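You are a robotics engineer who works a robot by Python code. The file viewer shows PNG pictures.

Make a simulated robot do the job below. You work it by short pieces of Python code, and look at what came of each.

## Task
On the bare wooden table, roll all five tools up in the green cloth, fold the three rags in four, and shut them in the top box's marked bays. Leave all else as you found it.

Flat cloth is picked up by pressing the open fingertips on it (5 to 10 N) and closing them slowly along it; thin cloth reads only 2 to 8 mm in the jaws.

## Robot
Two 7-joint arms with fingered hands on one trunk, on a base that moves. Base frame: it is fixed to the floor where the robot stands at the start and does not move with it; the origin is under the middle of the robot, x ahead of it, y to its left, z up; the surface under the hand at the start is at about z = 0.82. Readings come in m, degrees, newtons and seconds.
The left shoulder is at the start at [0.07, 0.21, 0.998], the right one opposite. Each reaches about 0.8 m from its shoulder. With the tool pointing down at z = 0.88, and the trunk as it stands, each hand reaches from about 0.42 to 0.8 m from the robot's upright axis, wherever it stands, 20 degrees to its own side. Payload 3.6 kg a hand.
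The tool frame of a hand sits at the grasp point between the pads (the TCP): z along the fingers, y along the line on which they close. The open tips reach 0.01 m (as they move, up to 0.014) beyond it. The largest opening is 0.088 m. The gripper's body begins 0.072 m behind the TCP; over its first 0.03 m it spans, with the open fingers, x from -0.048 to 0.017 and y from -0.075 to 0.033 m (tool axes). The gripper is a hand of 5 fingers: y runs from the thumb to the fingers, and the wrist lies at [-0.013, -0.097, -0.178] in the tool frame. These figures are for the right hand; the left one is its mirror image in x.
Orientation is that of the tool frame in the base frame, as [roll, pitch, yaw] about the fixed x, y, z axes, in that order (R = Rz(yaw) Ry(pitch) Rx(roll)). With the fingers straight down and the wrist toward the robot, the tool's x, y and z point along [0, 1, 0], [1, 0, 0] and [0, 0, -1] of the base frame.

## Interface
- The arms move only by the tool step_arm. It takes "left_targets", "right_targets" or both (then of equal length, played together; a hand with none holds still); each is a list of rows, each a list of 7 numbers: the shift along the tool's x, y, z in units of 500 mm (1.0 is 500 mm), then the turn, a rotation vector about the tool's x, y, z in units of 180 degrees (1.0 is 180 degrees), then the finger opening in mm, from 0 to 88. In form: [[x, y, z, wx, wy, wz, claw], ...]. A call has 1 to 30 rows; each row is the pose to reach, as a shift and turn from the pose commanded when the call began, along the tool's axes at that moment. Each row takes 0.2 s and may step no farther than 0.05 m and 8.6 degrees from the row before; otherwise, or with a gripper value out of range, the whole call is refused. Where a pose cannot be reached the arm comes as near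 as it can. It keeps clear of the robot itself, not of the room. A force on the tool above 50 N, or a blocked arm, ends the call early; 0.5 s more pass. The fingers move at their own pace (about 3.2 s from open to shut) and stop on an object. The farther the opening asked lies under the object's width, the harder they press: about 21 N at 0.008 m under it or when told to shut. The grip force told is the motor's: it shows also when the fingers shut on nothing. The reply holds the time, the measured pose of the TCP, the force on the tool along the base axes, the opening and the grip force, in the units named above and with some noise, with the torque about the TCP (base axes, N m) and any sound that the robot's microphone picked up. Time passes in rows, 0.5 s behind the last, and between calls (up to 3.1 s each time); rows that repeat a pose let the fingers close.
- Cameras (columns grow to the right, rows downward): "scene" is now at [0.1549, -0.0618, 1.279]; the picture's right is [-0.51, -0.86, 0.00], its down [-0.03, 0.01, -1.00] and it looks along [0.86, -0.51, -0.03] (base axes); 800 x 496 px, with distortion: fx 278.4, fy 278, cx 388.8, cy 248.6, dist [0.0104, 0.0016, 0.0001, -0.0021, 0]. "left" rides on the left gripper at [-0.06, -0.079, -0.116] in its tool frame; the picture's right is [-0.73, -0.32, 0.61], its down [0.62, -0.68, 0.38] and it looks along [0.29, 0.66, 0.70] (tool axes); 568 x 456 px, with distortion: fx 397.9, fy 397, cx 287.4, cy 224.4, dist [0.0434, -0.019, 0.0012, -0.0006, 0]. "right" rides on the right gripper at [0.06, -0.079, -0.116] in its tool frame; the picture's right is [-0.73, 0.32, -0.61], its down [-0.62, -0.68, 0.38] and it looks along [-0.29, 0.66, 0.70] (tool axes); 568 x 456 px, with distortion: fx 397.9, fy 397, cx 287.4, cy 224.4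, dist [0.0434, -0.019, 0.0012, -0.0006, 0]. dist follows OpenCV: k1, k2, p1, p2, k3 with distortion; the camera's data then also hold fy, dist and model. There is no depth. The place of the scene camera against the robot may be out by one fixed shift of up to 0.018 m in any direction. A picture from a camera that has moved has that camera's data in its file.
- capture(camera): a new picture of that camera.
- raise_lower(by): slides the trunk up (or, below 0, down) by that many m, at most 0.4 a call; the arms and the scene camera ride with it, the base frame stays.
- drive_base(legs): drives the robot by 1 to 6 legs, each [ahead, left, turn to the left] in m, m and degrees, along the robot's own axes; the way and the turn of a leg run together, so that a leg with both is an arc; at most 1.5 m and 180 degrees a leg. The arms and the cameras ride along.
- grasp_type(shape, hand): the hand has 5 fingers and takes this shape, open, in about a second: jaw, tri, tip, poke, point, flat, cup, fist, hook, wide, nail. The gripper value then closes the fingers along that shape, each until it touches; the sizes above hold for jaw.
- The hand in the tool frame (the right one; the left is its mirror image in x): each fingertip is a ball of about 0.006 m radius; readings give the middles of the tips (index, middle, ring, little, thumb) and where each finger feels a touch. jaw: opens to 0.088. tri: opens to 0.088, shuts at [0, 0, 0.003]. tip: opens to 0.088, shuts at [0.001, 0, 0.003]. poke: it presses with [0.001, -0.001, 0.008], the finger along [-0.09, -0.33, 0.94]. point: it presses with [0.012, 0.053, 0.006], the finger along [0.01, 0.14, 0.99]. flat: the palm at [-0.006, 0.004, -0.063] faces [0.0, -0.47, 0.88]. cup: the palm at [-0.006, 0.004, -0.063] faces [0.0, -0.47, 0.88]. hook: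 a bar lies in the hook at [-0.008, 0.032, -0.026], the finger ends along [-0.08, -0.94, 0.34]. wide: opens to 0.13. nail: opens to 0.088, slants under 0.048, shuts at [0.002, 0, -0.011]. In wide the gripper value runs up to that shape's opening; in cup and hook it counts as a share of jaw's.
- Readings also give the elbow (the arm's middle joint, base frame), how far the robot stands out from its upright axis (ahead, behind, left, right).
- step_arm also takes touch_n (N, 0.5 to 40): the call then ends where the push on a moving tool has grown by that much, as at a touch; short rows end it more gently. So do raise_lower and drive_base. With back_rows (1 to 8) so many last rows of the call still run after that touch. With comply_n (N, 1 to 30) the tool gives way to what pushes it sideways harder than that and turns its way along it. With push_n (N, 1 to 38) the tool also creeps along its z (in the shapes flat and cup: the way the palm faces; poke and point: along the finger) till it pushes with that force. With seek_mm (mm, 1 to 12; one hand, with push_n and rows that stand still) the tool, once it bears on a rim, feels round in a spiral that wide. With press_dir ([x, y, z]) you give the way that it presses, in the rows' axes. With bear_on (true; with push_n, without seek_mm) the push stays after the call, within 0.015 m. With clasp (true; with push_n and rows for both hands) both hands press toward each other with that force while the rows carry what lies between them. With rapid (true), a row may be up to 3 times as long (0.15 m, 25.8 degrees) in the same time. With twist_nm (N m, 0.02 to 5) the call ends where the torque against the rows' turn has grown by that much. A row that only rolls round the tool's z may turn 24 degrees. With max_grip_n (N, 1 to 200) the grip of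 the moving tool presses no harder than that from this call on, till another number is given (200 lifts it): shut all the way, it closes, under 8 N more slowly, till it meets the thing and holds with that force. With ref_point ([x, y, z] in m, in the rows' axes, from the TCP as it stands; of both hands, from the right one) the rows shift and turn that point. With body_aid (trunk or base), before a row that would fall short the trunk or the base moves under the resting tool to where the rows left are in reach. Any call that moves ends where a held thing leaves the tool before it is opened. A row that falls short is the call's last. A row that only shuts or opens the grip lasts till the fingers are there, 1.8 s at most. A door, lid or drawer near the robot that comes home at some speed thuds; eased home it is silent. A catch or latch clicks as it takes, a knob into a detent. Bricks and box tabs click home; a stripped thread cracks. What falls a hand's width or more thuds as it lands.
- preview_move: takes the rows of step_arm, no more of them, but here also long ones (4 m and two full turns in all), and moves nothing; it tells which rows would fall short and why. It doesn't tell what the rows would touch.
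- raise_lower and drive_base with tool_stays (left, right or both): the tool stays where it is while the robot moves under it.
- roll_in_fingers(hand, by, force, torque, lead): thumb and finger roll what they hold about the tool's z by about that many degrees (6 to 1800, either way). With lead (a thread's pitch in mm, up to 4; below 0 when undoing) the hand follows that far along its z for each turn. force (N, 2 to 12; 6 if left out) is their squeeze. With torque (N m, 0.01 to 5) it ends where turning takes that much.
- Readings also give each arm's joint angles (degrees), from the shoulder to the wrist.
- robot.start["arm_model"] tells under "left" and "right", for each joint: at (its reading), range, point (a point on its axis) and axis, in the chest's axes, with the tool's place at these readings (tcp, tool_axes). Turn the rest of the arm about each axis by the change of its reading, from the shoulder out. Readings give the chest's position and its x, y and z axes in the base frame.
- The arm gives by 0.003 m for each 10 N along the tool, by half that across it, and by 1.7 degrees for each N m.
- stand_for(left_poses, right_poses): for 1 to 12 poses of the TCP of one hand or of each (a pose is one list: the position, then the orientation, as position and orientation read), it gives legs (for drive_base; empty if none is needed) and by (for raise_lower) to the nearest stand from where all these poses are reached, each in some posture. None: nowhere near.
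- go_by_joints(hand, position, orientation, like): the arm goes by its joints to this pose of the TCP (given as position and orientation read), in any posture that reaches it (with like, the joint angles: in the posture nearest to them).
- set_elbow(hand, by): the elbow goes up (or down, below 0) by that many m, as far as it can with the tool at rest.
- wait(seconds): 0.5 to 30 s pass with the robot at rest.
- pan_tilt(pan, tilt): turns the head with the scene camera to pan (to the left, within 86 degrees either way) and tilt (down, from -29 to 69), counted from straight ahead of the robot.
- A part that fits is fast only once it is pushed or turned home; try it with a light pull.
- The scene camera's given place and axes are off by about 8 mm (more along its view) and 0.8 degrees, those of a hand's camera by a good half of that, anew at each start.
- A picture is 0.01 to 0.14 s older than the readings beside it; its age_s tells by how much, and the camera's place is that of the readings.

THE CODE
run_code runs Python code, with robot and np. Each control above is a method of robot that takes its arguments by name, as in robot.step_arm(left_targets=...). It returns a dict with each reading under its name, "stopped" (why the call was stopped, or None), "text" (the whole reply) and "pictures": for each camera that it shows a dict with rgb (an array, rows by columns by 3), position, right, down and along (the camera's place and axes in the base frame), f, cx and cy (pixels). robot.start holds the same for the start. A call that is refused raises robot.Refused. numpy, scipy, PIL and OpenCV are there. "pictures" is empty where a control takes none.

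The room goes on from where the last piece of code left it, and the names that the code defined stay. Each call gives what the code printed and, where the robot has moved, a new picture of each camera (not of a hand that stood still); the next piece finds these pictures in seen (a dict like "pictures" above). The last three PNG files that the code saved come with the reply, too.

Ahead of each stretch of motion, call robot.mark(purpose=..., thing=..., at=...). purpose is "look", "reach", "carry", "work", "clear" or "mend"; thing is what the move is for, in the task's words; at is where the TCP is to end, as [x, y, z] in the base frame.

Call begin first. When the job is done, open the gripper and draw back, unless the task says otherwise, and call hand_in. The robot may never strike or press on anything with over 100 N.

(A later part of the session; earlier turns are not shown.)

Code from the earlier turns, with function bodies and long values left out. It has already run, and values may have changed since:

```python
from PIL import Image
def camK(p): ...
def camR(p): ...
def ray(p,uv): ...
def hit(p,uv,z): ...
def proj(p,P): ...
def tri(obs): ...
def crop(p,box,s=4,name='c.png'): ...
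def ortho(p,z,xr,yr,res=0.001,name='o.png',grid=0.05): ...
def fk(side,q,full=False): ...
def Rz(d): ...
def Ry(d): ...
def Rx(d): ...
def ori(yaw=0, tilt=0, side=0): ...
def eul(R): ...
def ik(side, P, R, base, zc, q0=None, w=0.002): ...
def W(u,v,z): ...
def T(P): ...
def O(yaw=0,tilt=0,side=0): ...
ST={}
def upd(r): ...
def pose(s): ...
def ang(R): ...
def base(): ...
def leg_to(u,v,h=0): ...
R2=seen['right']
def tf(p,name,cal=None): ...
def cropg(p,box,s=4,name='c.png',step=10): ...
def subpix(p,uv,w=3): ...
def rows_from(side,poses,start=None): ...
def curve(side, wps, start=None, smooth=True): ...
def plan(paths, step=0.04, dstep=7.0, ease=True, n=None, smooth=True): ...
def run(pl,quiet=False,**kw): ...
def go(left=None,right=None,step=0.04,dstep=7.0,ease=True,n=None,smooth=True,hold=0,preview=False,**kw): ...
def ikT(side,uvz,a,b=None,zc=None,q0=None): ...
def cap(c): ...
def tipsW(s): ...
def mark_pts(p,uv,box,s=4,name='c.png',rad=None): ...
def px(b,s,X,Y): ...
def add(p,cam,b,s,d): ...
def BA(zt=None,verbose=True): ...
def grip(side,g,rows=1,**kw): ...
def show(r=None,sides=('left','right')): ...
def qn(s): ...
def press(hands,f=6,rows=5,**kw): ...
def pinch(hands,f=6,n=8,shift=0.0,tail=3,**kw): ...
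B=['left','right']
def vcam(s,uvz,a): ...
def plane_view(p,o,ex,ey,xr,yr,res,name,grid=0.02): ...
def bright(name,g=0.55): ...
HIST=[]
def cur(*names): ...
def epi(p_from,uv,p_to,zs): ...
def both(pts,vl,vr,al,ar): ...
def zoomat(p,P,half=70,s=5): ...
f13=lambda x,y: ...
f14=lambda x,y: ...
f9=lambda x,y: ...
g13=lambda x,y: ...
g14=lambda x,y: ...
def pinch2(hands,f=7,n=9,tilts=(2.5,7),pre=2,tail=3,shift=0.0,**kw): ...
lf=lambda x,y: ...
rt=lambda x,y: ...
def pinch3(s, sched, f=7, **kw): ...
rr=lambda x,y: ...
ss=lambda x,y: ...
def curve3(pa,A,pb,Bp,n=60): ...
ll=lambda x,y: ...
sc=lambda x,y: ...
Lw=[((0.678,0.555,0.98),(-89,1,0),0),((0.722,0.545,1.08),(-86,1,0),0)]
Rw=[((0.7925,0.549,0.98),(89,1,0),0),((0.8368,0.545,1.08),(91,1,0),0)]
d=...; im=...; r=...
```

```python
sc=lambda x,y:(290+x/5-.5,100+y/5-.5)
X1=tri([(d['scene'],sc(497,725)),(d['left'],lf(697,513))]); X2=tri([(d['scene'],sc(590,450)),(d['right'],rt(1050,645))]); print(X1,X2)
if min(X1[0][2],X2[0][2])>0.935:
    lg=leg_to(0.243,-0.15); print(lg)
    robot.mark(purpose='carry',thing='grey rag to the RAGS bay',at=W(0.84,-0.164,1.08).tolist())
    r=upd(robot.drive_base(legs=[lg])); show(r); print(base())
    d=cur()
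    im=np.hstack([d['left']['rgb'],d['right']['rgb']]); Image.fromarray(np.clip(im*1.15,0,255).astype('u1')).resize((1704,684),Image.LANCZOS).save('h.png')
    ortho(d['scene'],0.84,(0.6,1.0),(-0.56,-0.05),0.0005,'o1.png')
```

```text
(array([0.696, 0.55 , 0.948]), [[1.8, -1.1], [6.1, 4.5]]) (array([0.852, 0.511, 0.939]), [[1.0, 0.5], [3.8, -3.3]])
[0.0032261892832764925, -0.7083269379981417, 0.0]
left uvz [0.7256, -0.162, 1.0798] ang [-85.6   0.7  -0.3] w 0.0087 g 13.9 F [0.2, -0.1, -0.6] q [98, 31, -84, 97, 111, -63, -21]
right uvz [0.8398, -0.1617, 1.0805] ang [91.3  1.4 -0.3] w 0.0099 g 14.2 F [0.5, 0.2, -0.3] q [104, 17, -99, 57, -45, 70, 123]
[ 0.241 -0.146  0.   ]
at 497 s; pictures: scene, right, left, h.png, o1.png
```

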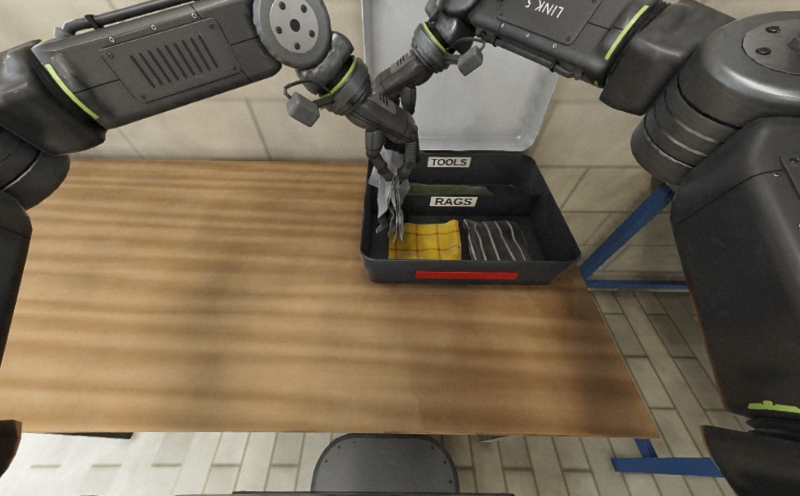

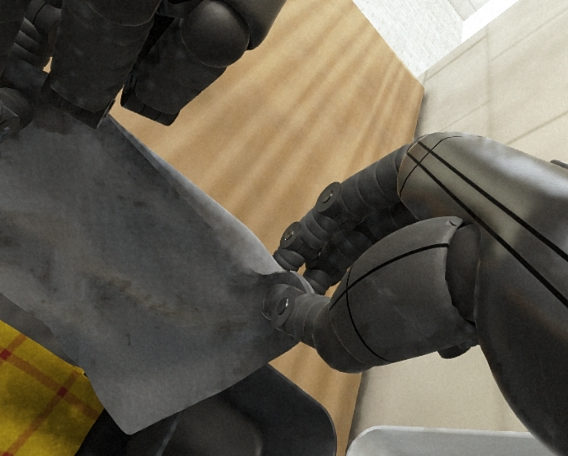

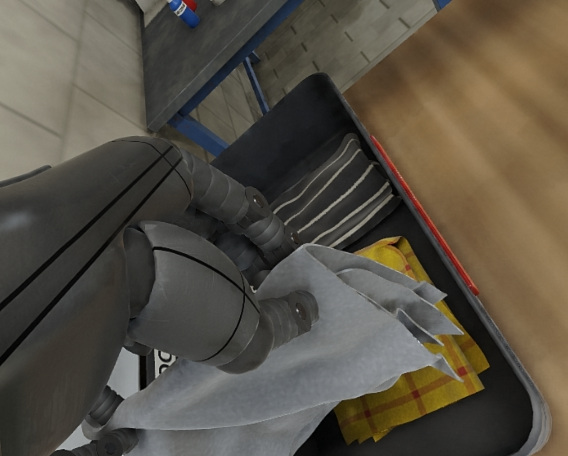

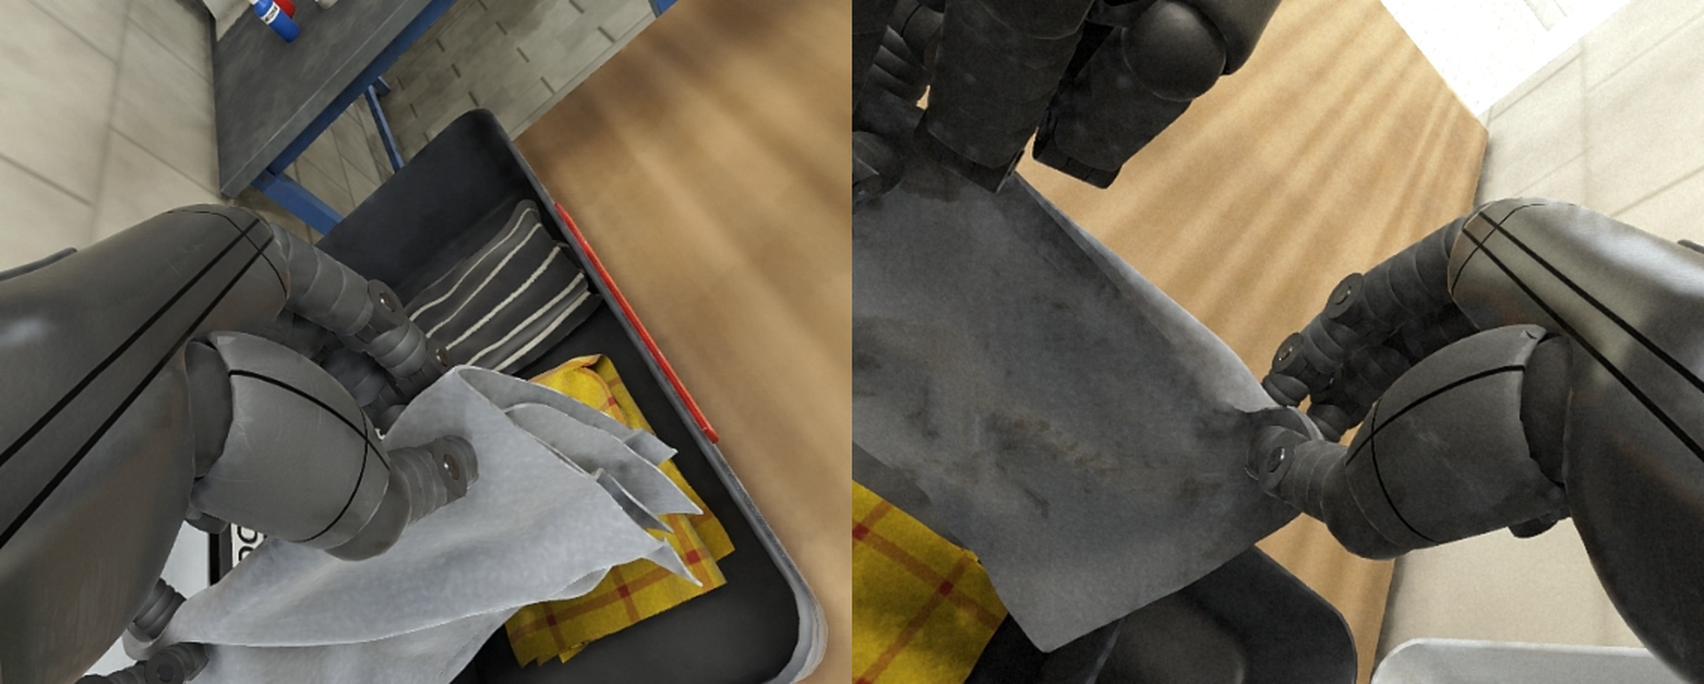

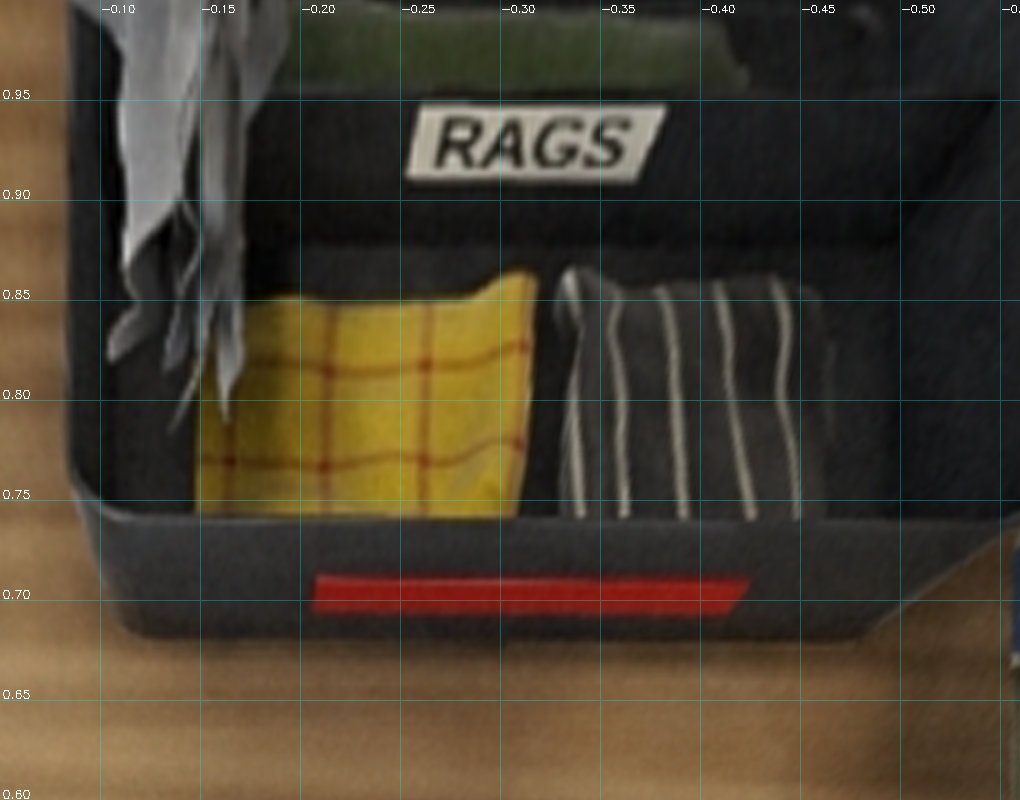

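```python
vz=[(-0.153,1.025),(-0.156,0.989),(-0.19,0.976),(-0.235,0.957),(-0.275,0.922),(-0.303,0.878)]
Lw=[((0.731,v,z),(-86,1,0),0) for v,z in vz]
Rw=[((0.8455,v,z),(91,1,0),0) for v,z in vz]
r=go(left=Lw,right=Rw,step=0.022,preview=True)
if 'every row is in reach' in r['text']:
    robot.mark(purpose='carry',thing='grey rag: lay it in the RAGS bay',at=W(0.8455,-0.303,0.878).tolist())
    r=go(left=Lw,right=Rw,step=0.022)
    d=cur()
    im=np.hstack([d['left']['rgb'],d['right']['rgb']]); Image.fromarray(np.clip(im*1.15,0,255).astype('u1')).resize((1704,684),Image.LANCZOS).save('h.png')
    crop(d['scene'],(340,130,580,290),5,'c.png')
```

```text
14 rows; every row is in reach
left fingertips at the last pose, as now bent (base frame): [[0.749, -0.246, 0.877], [0.764, -0.244, 0.877], [0.775, -0.229, 0.933], [0.784, -0.226, 0.938], [0.753, -0.232, 0.879]]
right fingertips at the last pose, as now bent (base frame): [[0.86, -0.216, 0.876], [0.875, -0.217, 0.877], [0.89, -0.229, 0.933], [0.9, -0.229, 0.938], [0.867, -0.23, 0.878]]
left uvz [0.7315, -0.3013, 0.8787] ang [-86.1   0.9   0.2] w 0.0087 g 14.1 F [0.7, 0.1, -0.1] q [80, 5, -96, 76, 94, -45, -20]
right uvz [0.8455, -0.3013, 0.8779] ang [91.1  0.9  0. ] w 0.0099 g 14.2 F [0.3, 0.4, 0.2] q [84, 31, -101, 56, -48, 64, 100]
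at 502 s; pictures: scene, right, left, h.png, c.png
```

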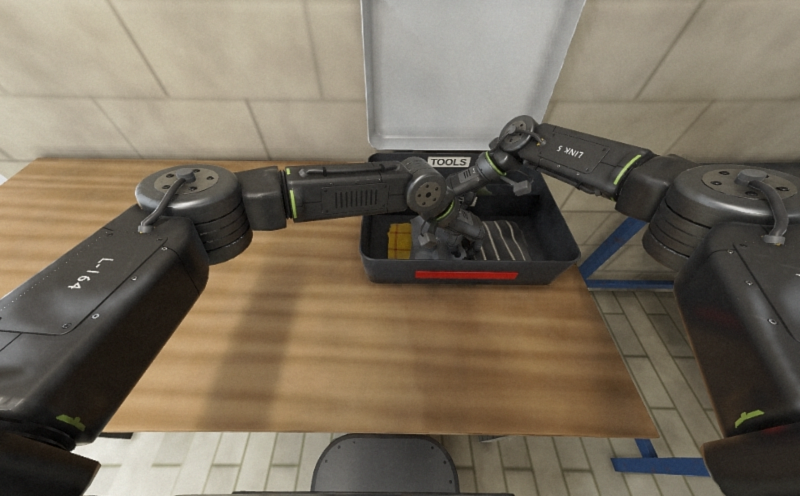

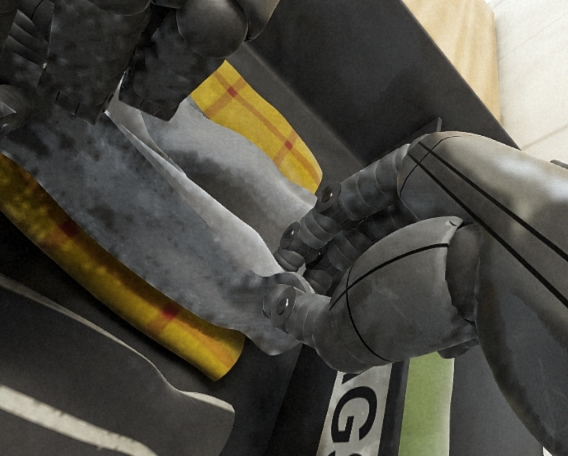

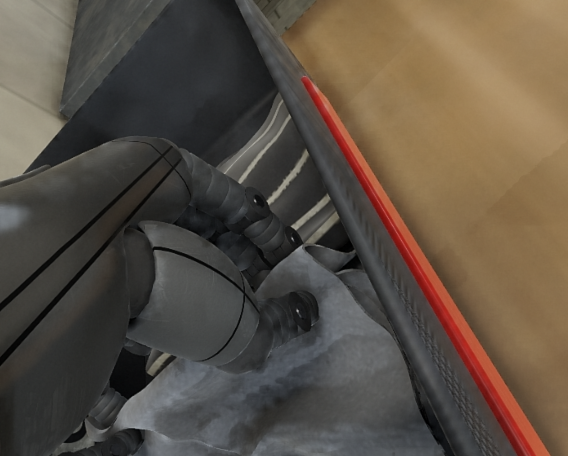

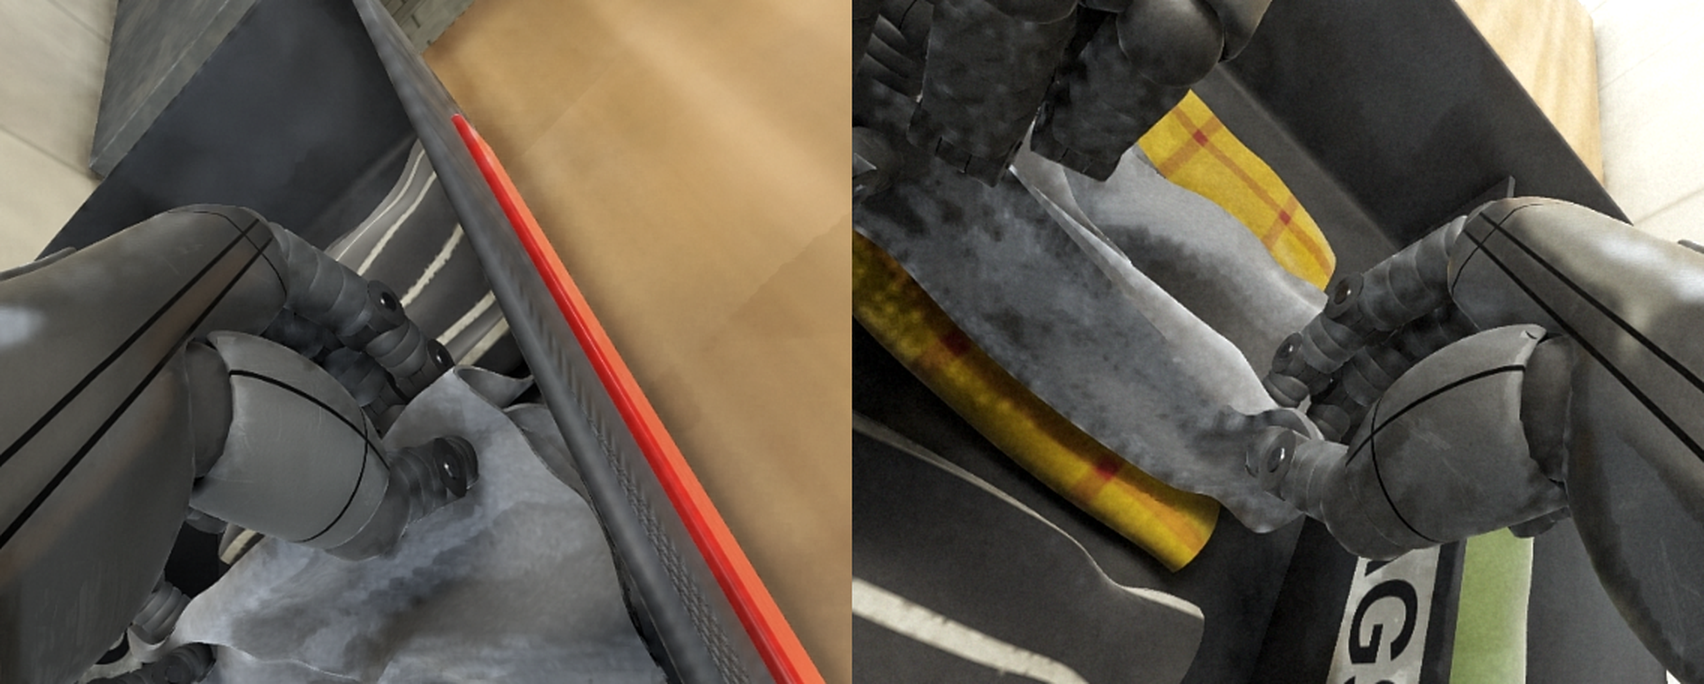

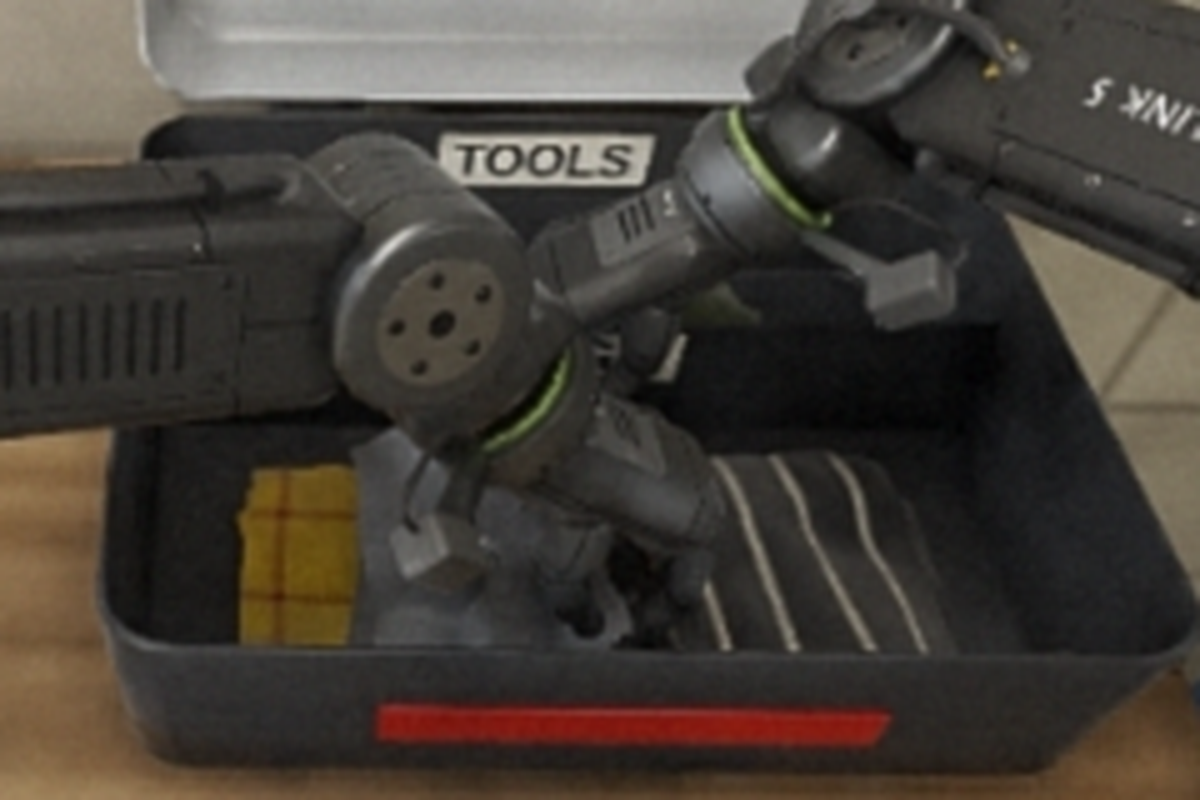

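```python
robot.mark(purpose='clear',thing='grey rag',at=W(0.79,-0.39,1.02).tolist())
r=go(left=[((0.7315,-0.314,0.877),None,38)],right=[((0.8455,-0.314,0.877),None,38)],n=6,ease=False)
r=go(left=[((0.732,-0.320,0.92),(-85,1,0),40),((0.728,-0.26,0.985),(-74,2,0),40),((0.70,-0.05,1.02),(-60,4,0),40)],
     right=[((0.843,-0.322,0.92),(88,1,0),40),((0.83,-0.345,0.985),(80,2,0),40),((0.80,-0.40,1.02),(66,4,0),40)],step=0.042)
d=cur()
im=np.hstack([d['left']['rgb'],d['right']['rgb']]); Image.fromarray(np.clip(im*1.15,0,255).astype('u1')).resize((1704,684),Image.LANCZOS).save('h.png')
crop(d['scene'],(340,130,580,290),5,'c.png')
```

```text
left uvz [0.7311, -0.3141, 0.8769] ang [-86.1   0.9   0.2] w 0.036 g 0.0 F [0.0, 0.4, 0.0] q [79, 3, -96, 73, 94, -45, -21]
right uvz [0.8451, -0.3143, 0.8775] ang [91.1  0.9  0. ] w 0.0367 g 0.2 F [0.4, 0.3, -0.2] q [83, 32, -100, 56, -48, 65, 98]
left uvz [0.7005, -0.0489, 1.0184] ang [-60.1   3.9  -0.1] w 0.0393 g 0.0 F [0.6, -0.9, 0.1] q [98, 56, -95, 122, 91, -48, 6]
right uvz [0.8001, -0.399, 1.0197] ang [65.9  3.9  0. ] w 0.0396 g 0.0 F [0.4, 0.8, -0.5] q [103, 60, -103, 87, -54, 58, 132]
at 508 s; pictures: scene, right, left, h.png, c.png
```

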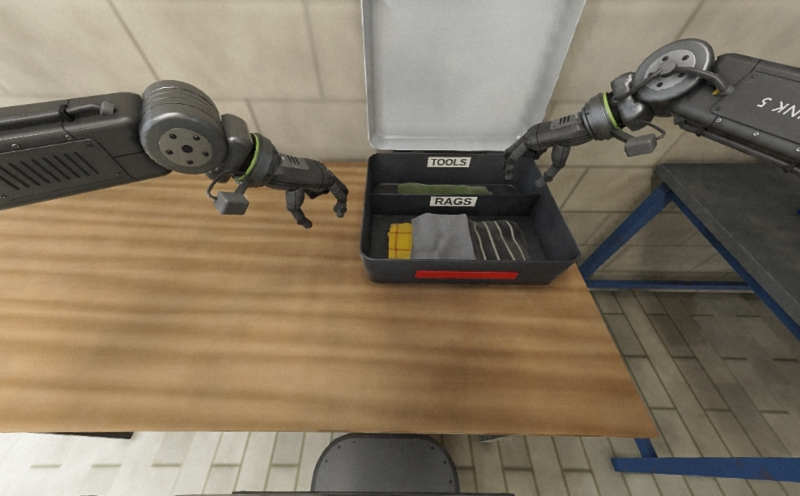

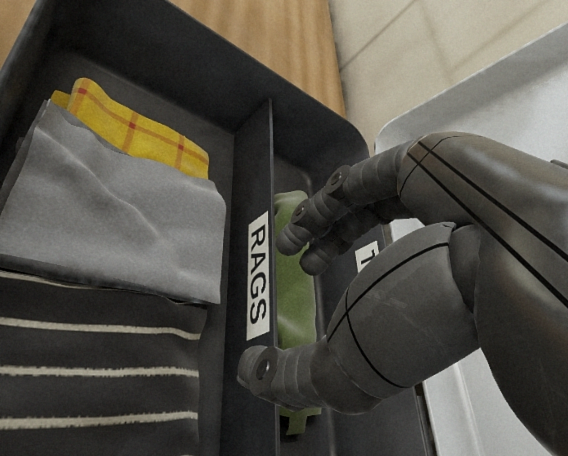

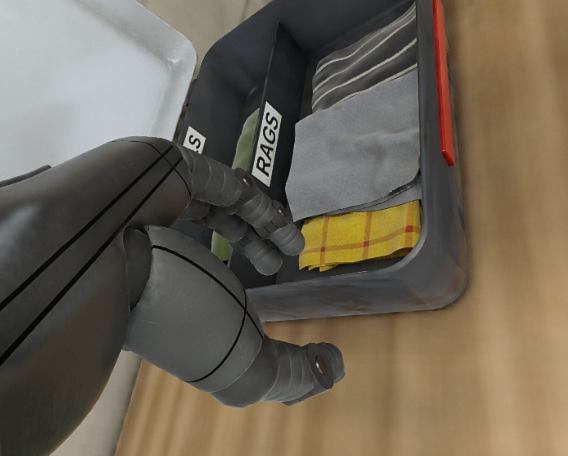

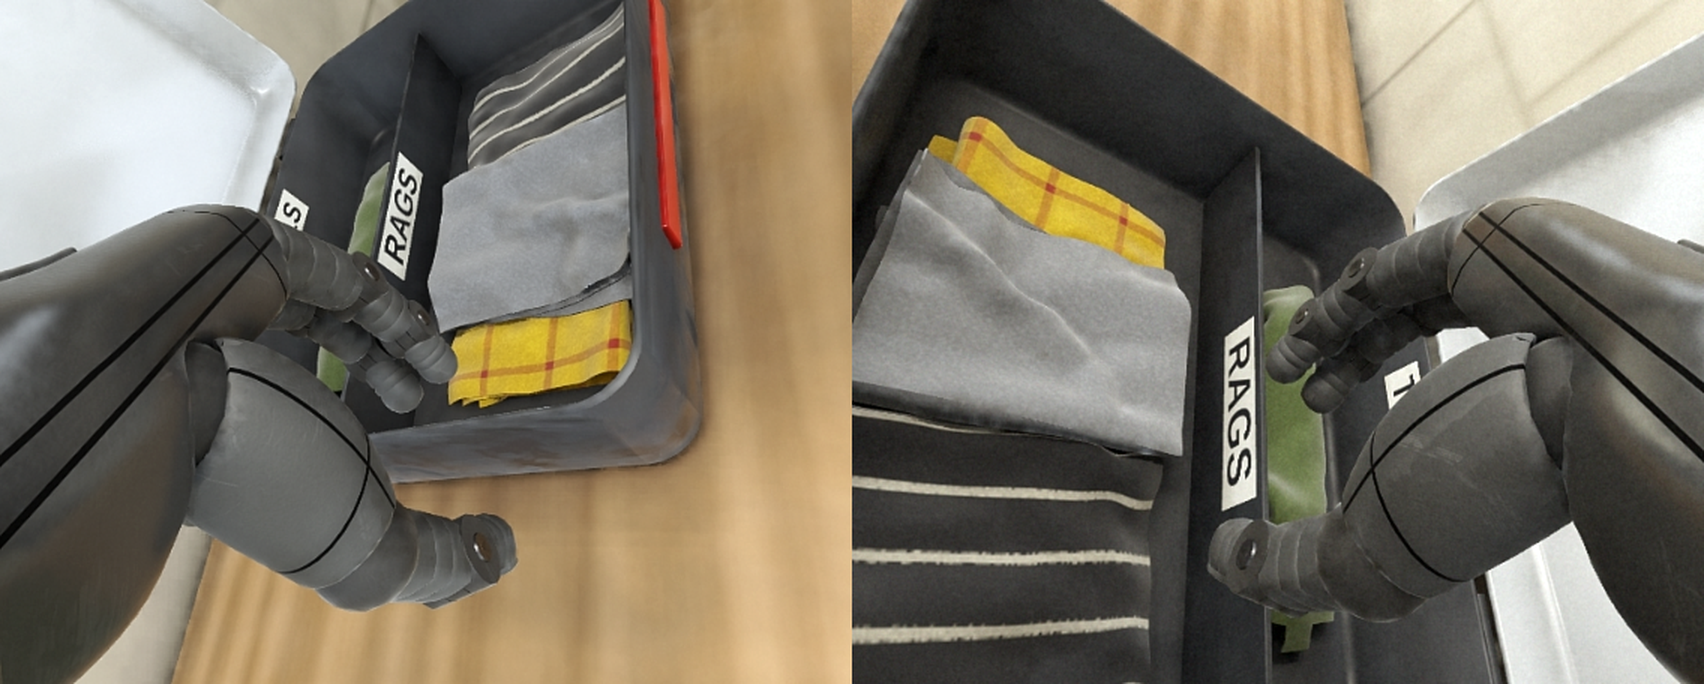

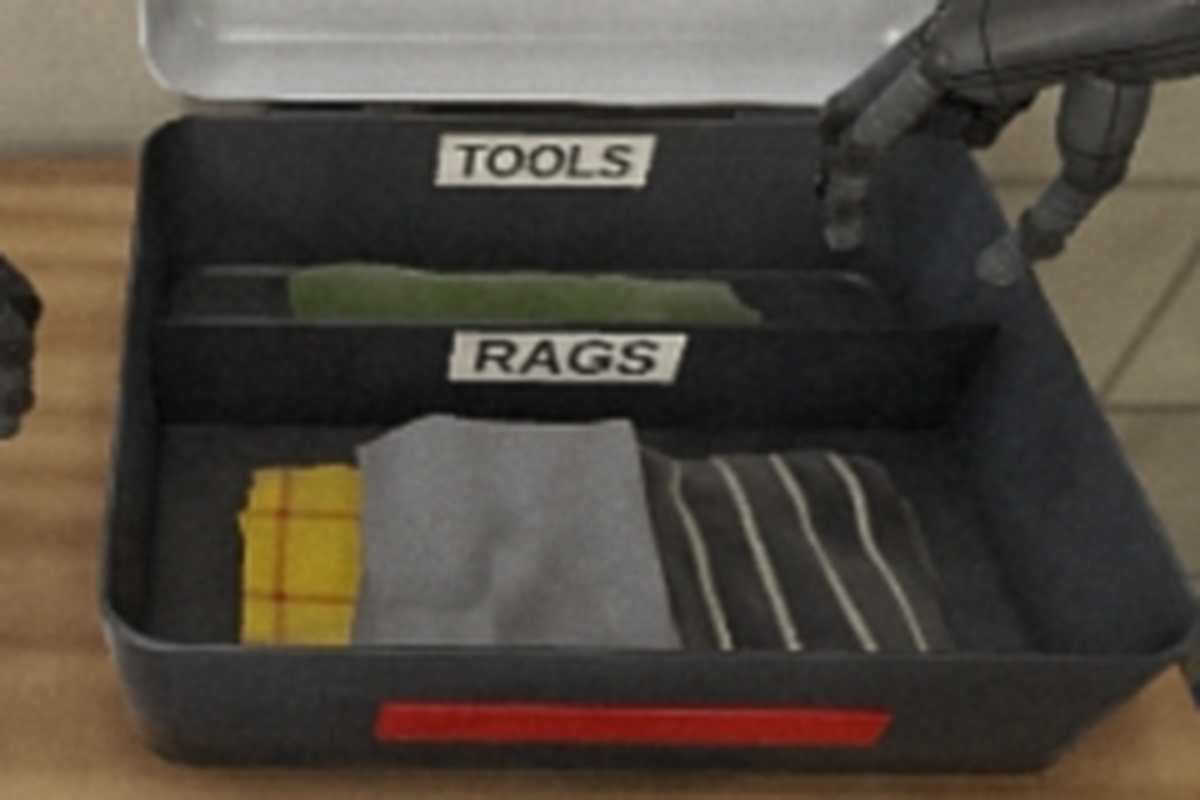

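```python
robot.mark(purpose='look',thing='lid of the top box',at=pose('right')[0].tolist())
r=upd(robot.pan_tilt(pan=-12,tilt=27))
d=cur(); LI=len(HIST)-1
Image.fromarray(d['scene']['rgb']).resize((1600,992),Image.LANCZOS).save('s.png')
print(d['scene']['position'],ST['chest position'])
```

```text
[ 0.409 -0.177  1.386] [0.2579, -0.1259, 1.1654]
at 509 s; pictures: scene, s.png
```

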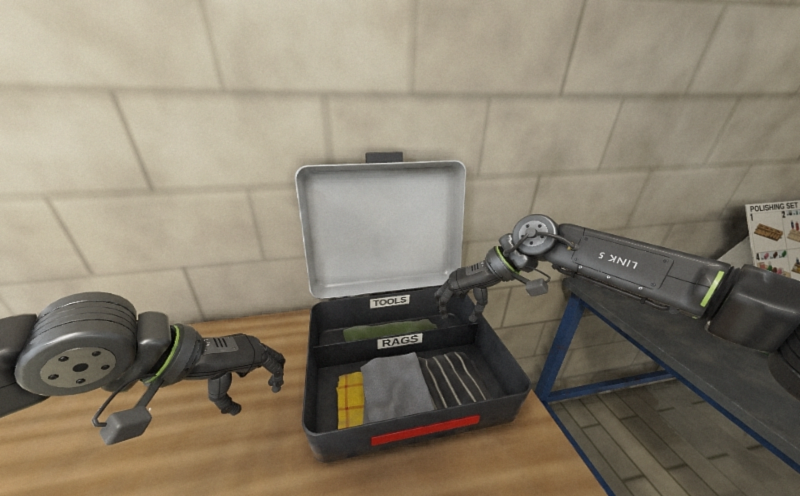

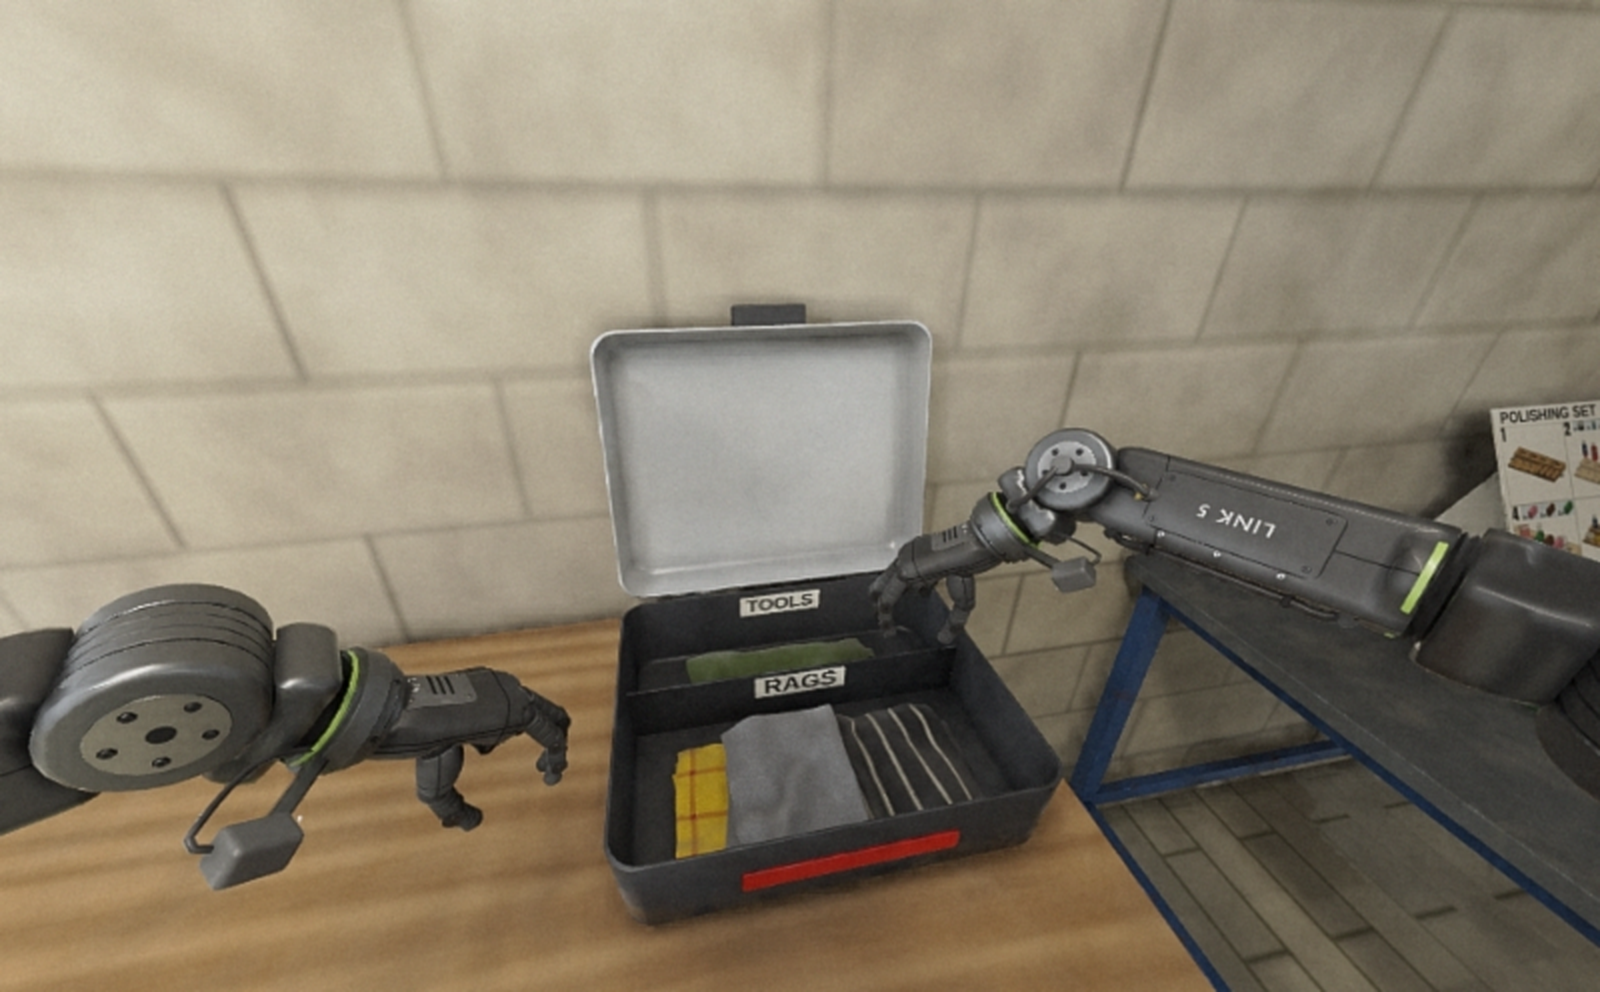

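```python
S=d['scene']
crop(S,(280,135,480,315),6,'c.png')
def onv(p,uv,v):
    dd=ray(p,uv); o=np.array(p['position']); return o+dd*((v-o[1])/dd[:,1])[:,None]
print(np.round(onv(S,[(295,176),(302,235),(309.5,288)],-0.097),3))
print(np.round(onv(S,[(466,170),(464,215),(461.5,262)],-0.508),3))
# earlier pictures which hold the tab
Tb=np.array((1.08,-0.30,1.27))
for nm,HH in (('HIST',HIST),):
  for i,h in enumerate(HH):
    for k,p in h.items():
        c=(Tb-np.array(p['position']))@camR(p)
        if c[2]<0.05: continue
        uv=proj(p,Tb)[0]; H,Wd=p['rgb'].shape[:2]
        if 5<uv[0]<Wd-5 and 5<uv[1]<H-5: print(i,k,np.round(uv),np.round(p['position'],2))
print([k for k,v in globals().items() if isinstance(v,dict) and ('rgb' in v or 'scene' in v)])
```

```text
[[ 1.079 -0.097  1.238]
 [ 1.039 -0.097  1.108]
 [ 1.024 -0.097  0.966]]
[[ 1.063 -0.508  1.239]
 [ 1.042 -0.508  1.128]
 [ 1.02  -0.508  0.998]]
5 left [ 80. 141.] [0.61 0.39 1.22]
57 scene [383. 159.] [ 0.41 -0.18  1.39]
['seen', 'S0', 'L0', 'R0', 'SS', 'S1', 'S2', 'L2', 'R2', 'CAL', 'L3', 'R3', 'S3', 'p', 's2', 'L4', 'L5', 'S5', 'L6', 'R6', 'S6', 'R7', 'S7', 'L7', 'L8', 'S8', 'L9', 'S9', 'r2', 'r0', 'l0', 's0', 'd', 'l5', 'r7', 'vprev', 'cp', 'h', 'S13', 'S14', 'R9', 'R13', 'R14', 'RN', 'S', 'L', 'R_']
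at 509 s; pictures: c.png
```

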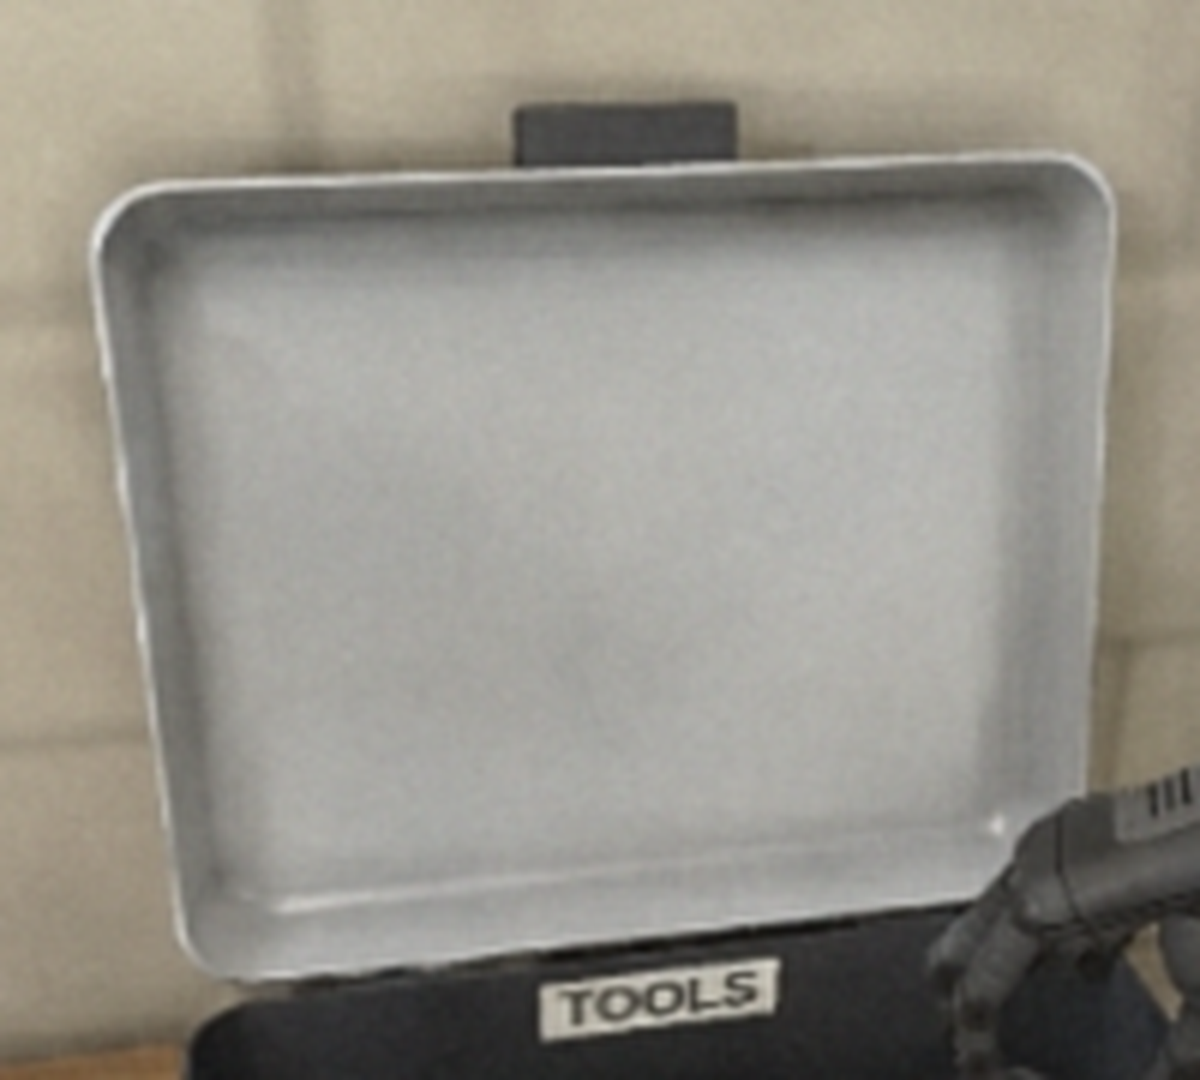

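```python
out=[]
for nm in ['S0','L0','R0','S1','S2','L2','R2','L3','R3','S3','s2','L4','L5','S5','L6','R6','S6','R7','S7','L7','L8','S8','L9','S9','r2','r0','l0','s0','l5','r7']:
    p=globals()[nm]
    if 'rgb' not in p: continue
    for fr,P in (('T',Tb),('W',W(*Tb))):
        c=(P-np.array(p['position']))@camR(p)
        if c[2]<0.05: continue
        uv=proj(p,P)[0]; H,Wd=p['rgb'].shape[:2]
        if 5<uv[0]<Wd-5 and 5<uv[1]<H-5: print(nm,fr,np.round(uv),np.round(p['position'],2))
p=HIST[5]['left']; Image.fromarray(p['rgb']).resize((1136,912),Image.LANCZOS).save('a.png')
p=HIST[54]['left'] if True else None
for i in range(50,57):
    if 'left' in HIST[i]: print(i,np.round(HIST[i]['left']['position'],2))
```

```text
L2 T [318. 191.] [0.59 0.35 1.56]
R2 T [438. 228.] [0.56 0.02 1.57]
R2 W [403. 179.] [0.56 0.02 1.57]
r2 T [402. 180.] [ 0.55 -0.02  1.57]
r2 W [365. 132.] [ 0.55 -0.02  1.57]
l5 T [285. 149.] [0.52 0.15 0.95]
50 [0.61 0.74 1.04]
51 [0.61 0.63 0.95]
52 [0.61 0.63 1.01]
53 [0.66 0.62 1.2 ]
54 [ 0.66 -0.09  1.2 ]
55 [ 0.66 -0.23  0.99]
56 [ 0.61 -0.01  1.13]
at 509 s; pictures: a.png
```

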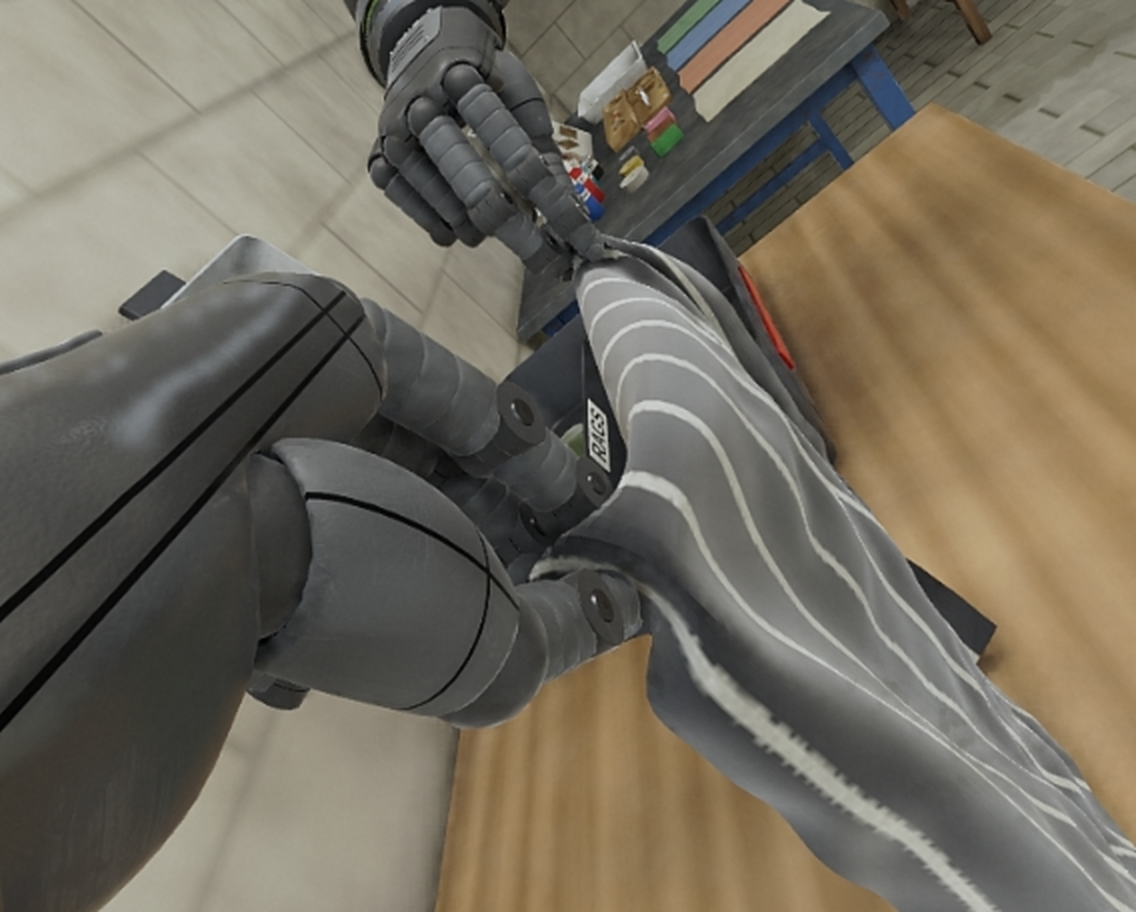

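```python
p5=HIST[5]['left']
crop(p5,(45,105,155,175),10,'a.png')
sc=lambda x,y:(280+x/6-.5,135+y/6-.5)
print('tab TR',tri([(S,sc(736,102)),(p5,(82.5,135))]))
print('tab TL',tri([(S,sc(515,105)),(p5,(59.5,154.5))]))
print('lid TR',tri([(S,sc(1095,168)),(p5,(122,117.5))]))
for i in (53,35,13,54):
    p=HIST[i]['left']
ims=[np.array(Image.fromarray(HIST[i]['left']['rgb']).crop((0,0,220,180)).resize((880,720),Image.LANCZOS)) for i in (53,35)]
Image.fromarray(np.hstack(ims)).save('b.png')
print(R2['rgb'].shape); Image.fromarray(R2['rgb']).resize((1136,912),Image.LANCZOS).save('c.png')
```

```text
tab TR (array([ 1.102, -0.353,  1.28 ]), [[0.2, 0.9], [-1.2, -0.5]])
tab TL (array([ 1.104, -0.263,  1.281]), [[0.2, 0.9], [-1.3, -0.5]])
lid TR (array([ 1.104, -0.515,  1.251]), [[-0.1, -0.3], [0.3, 0.2]])
(456, 568, 3)
at 509 s; pictures: a.png, b.png, c.png
```

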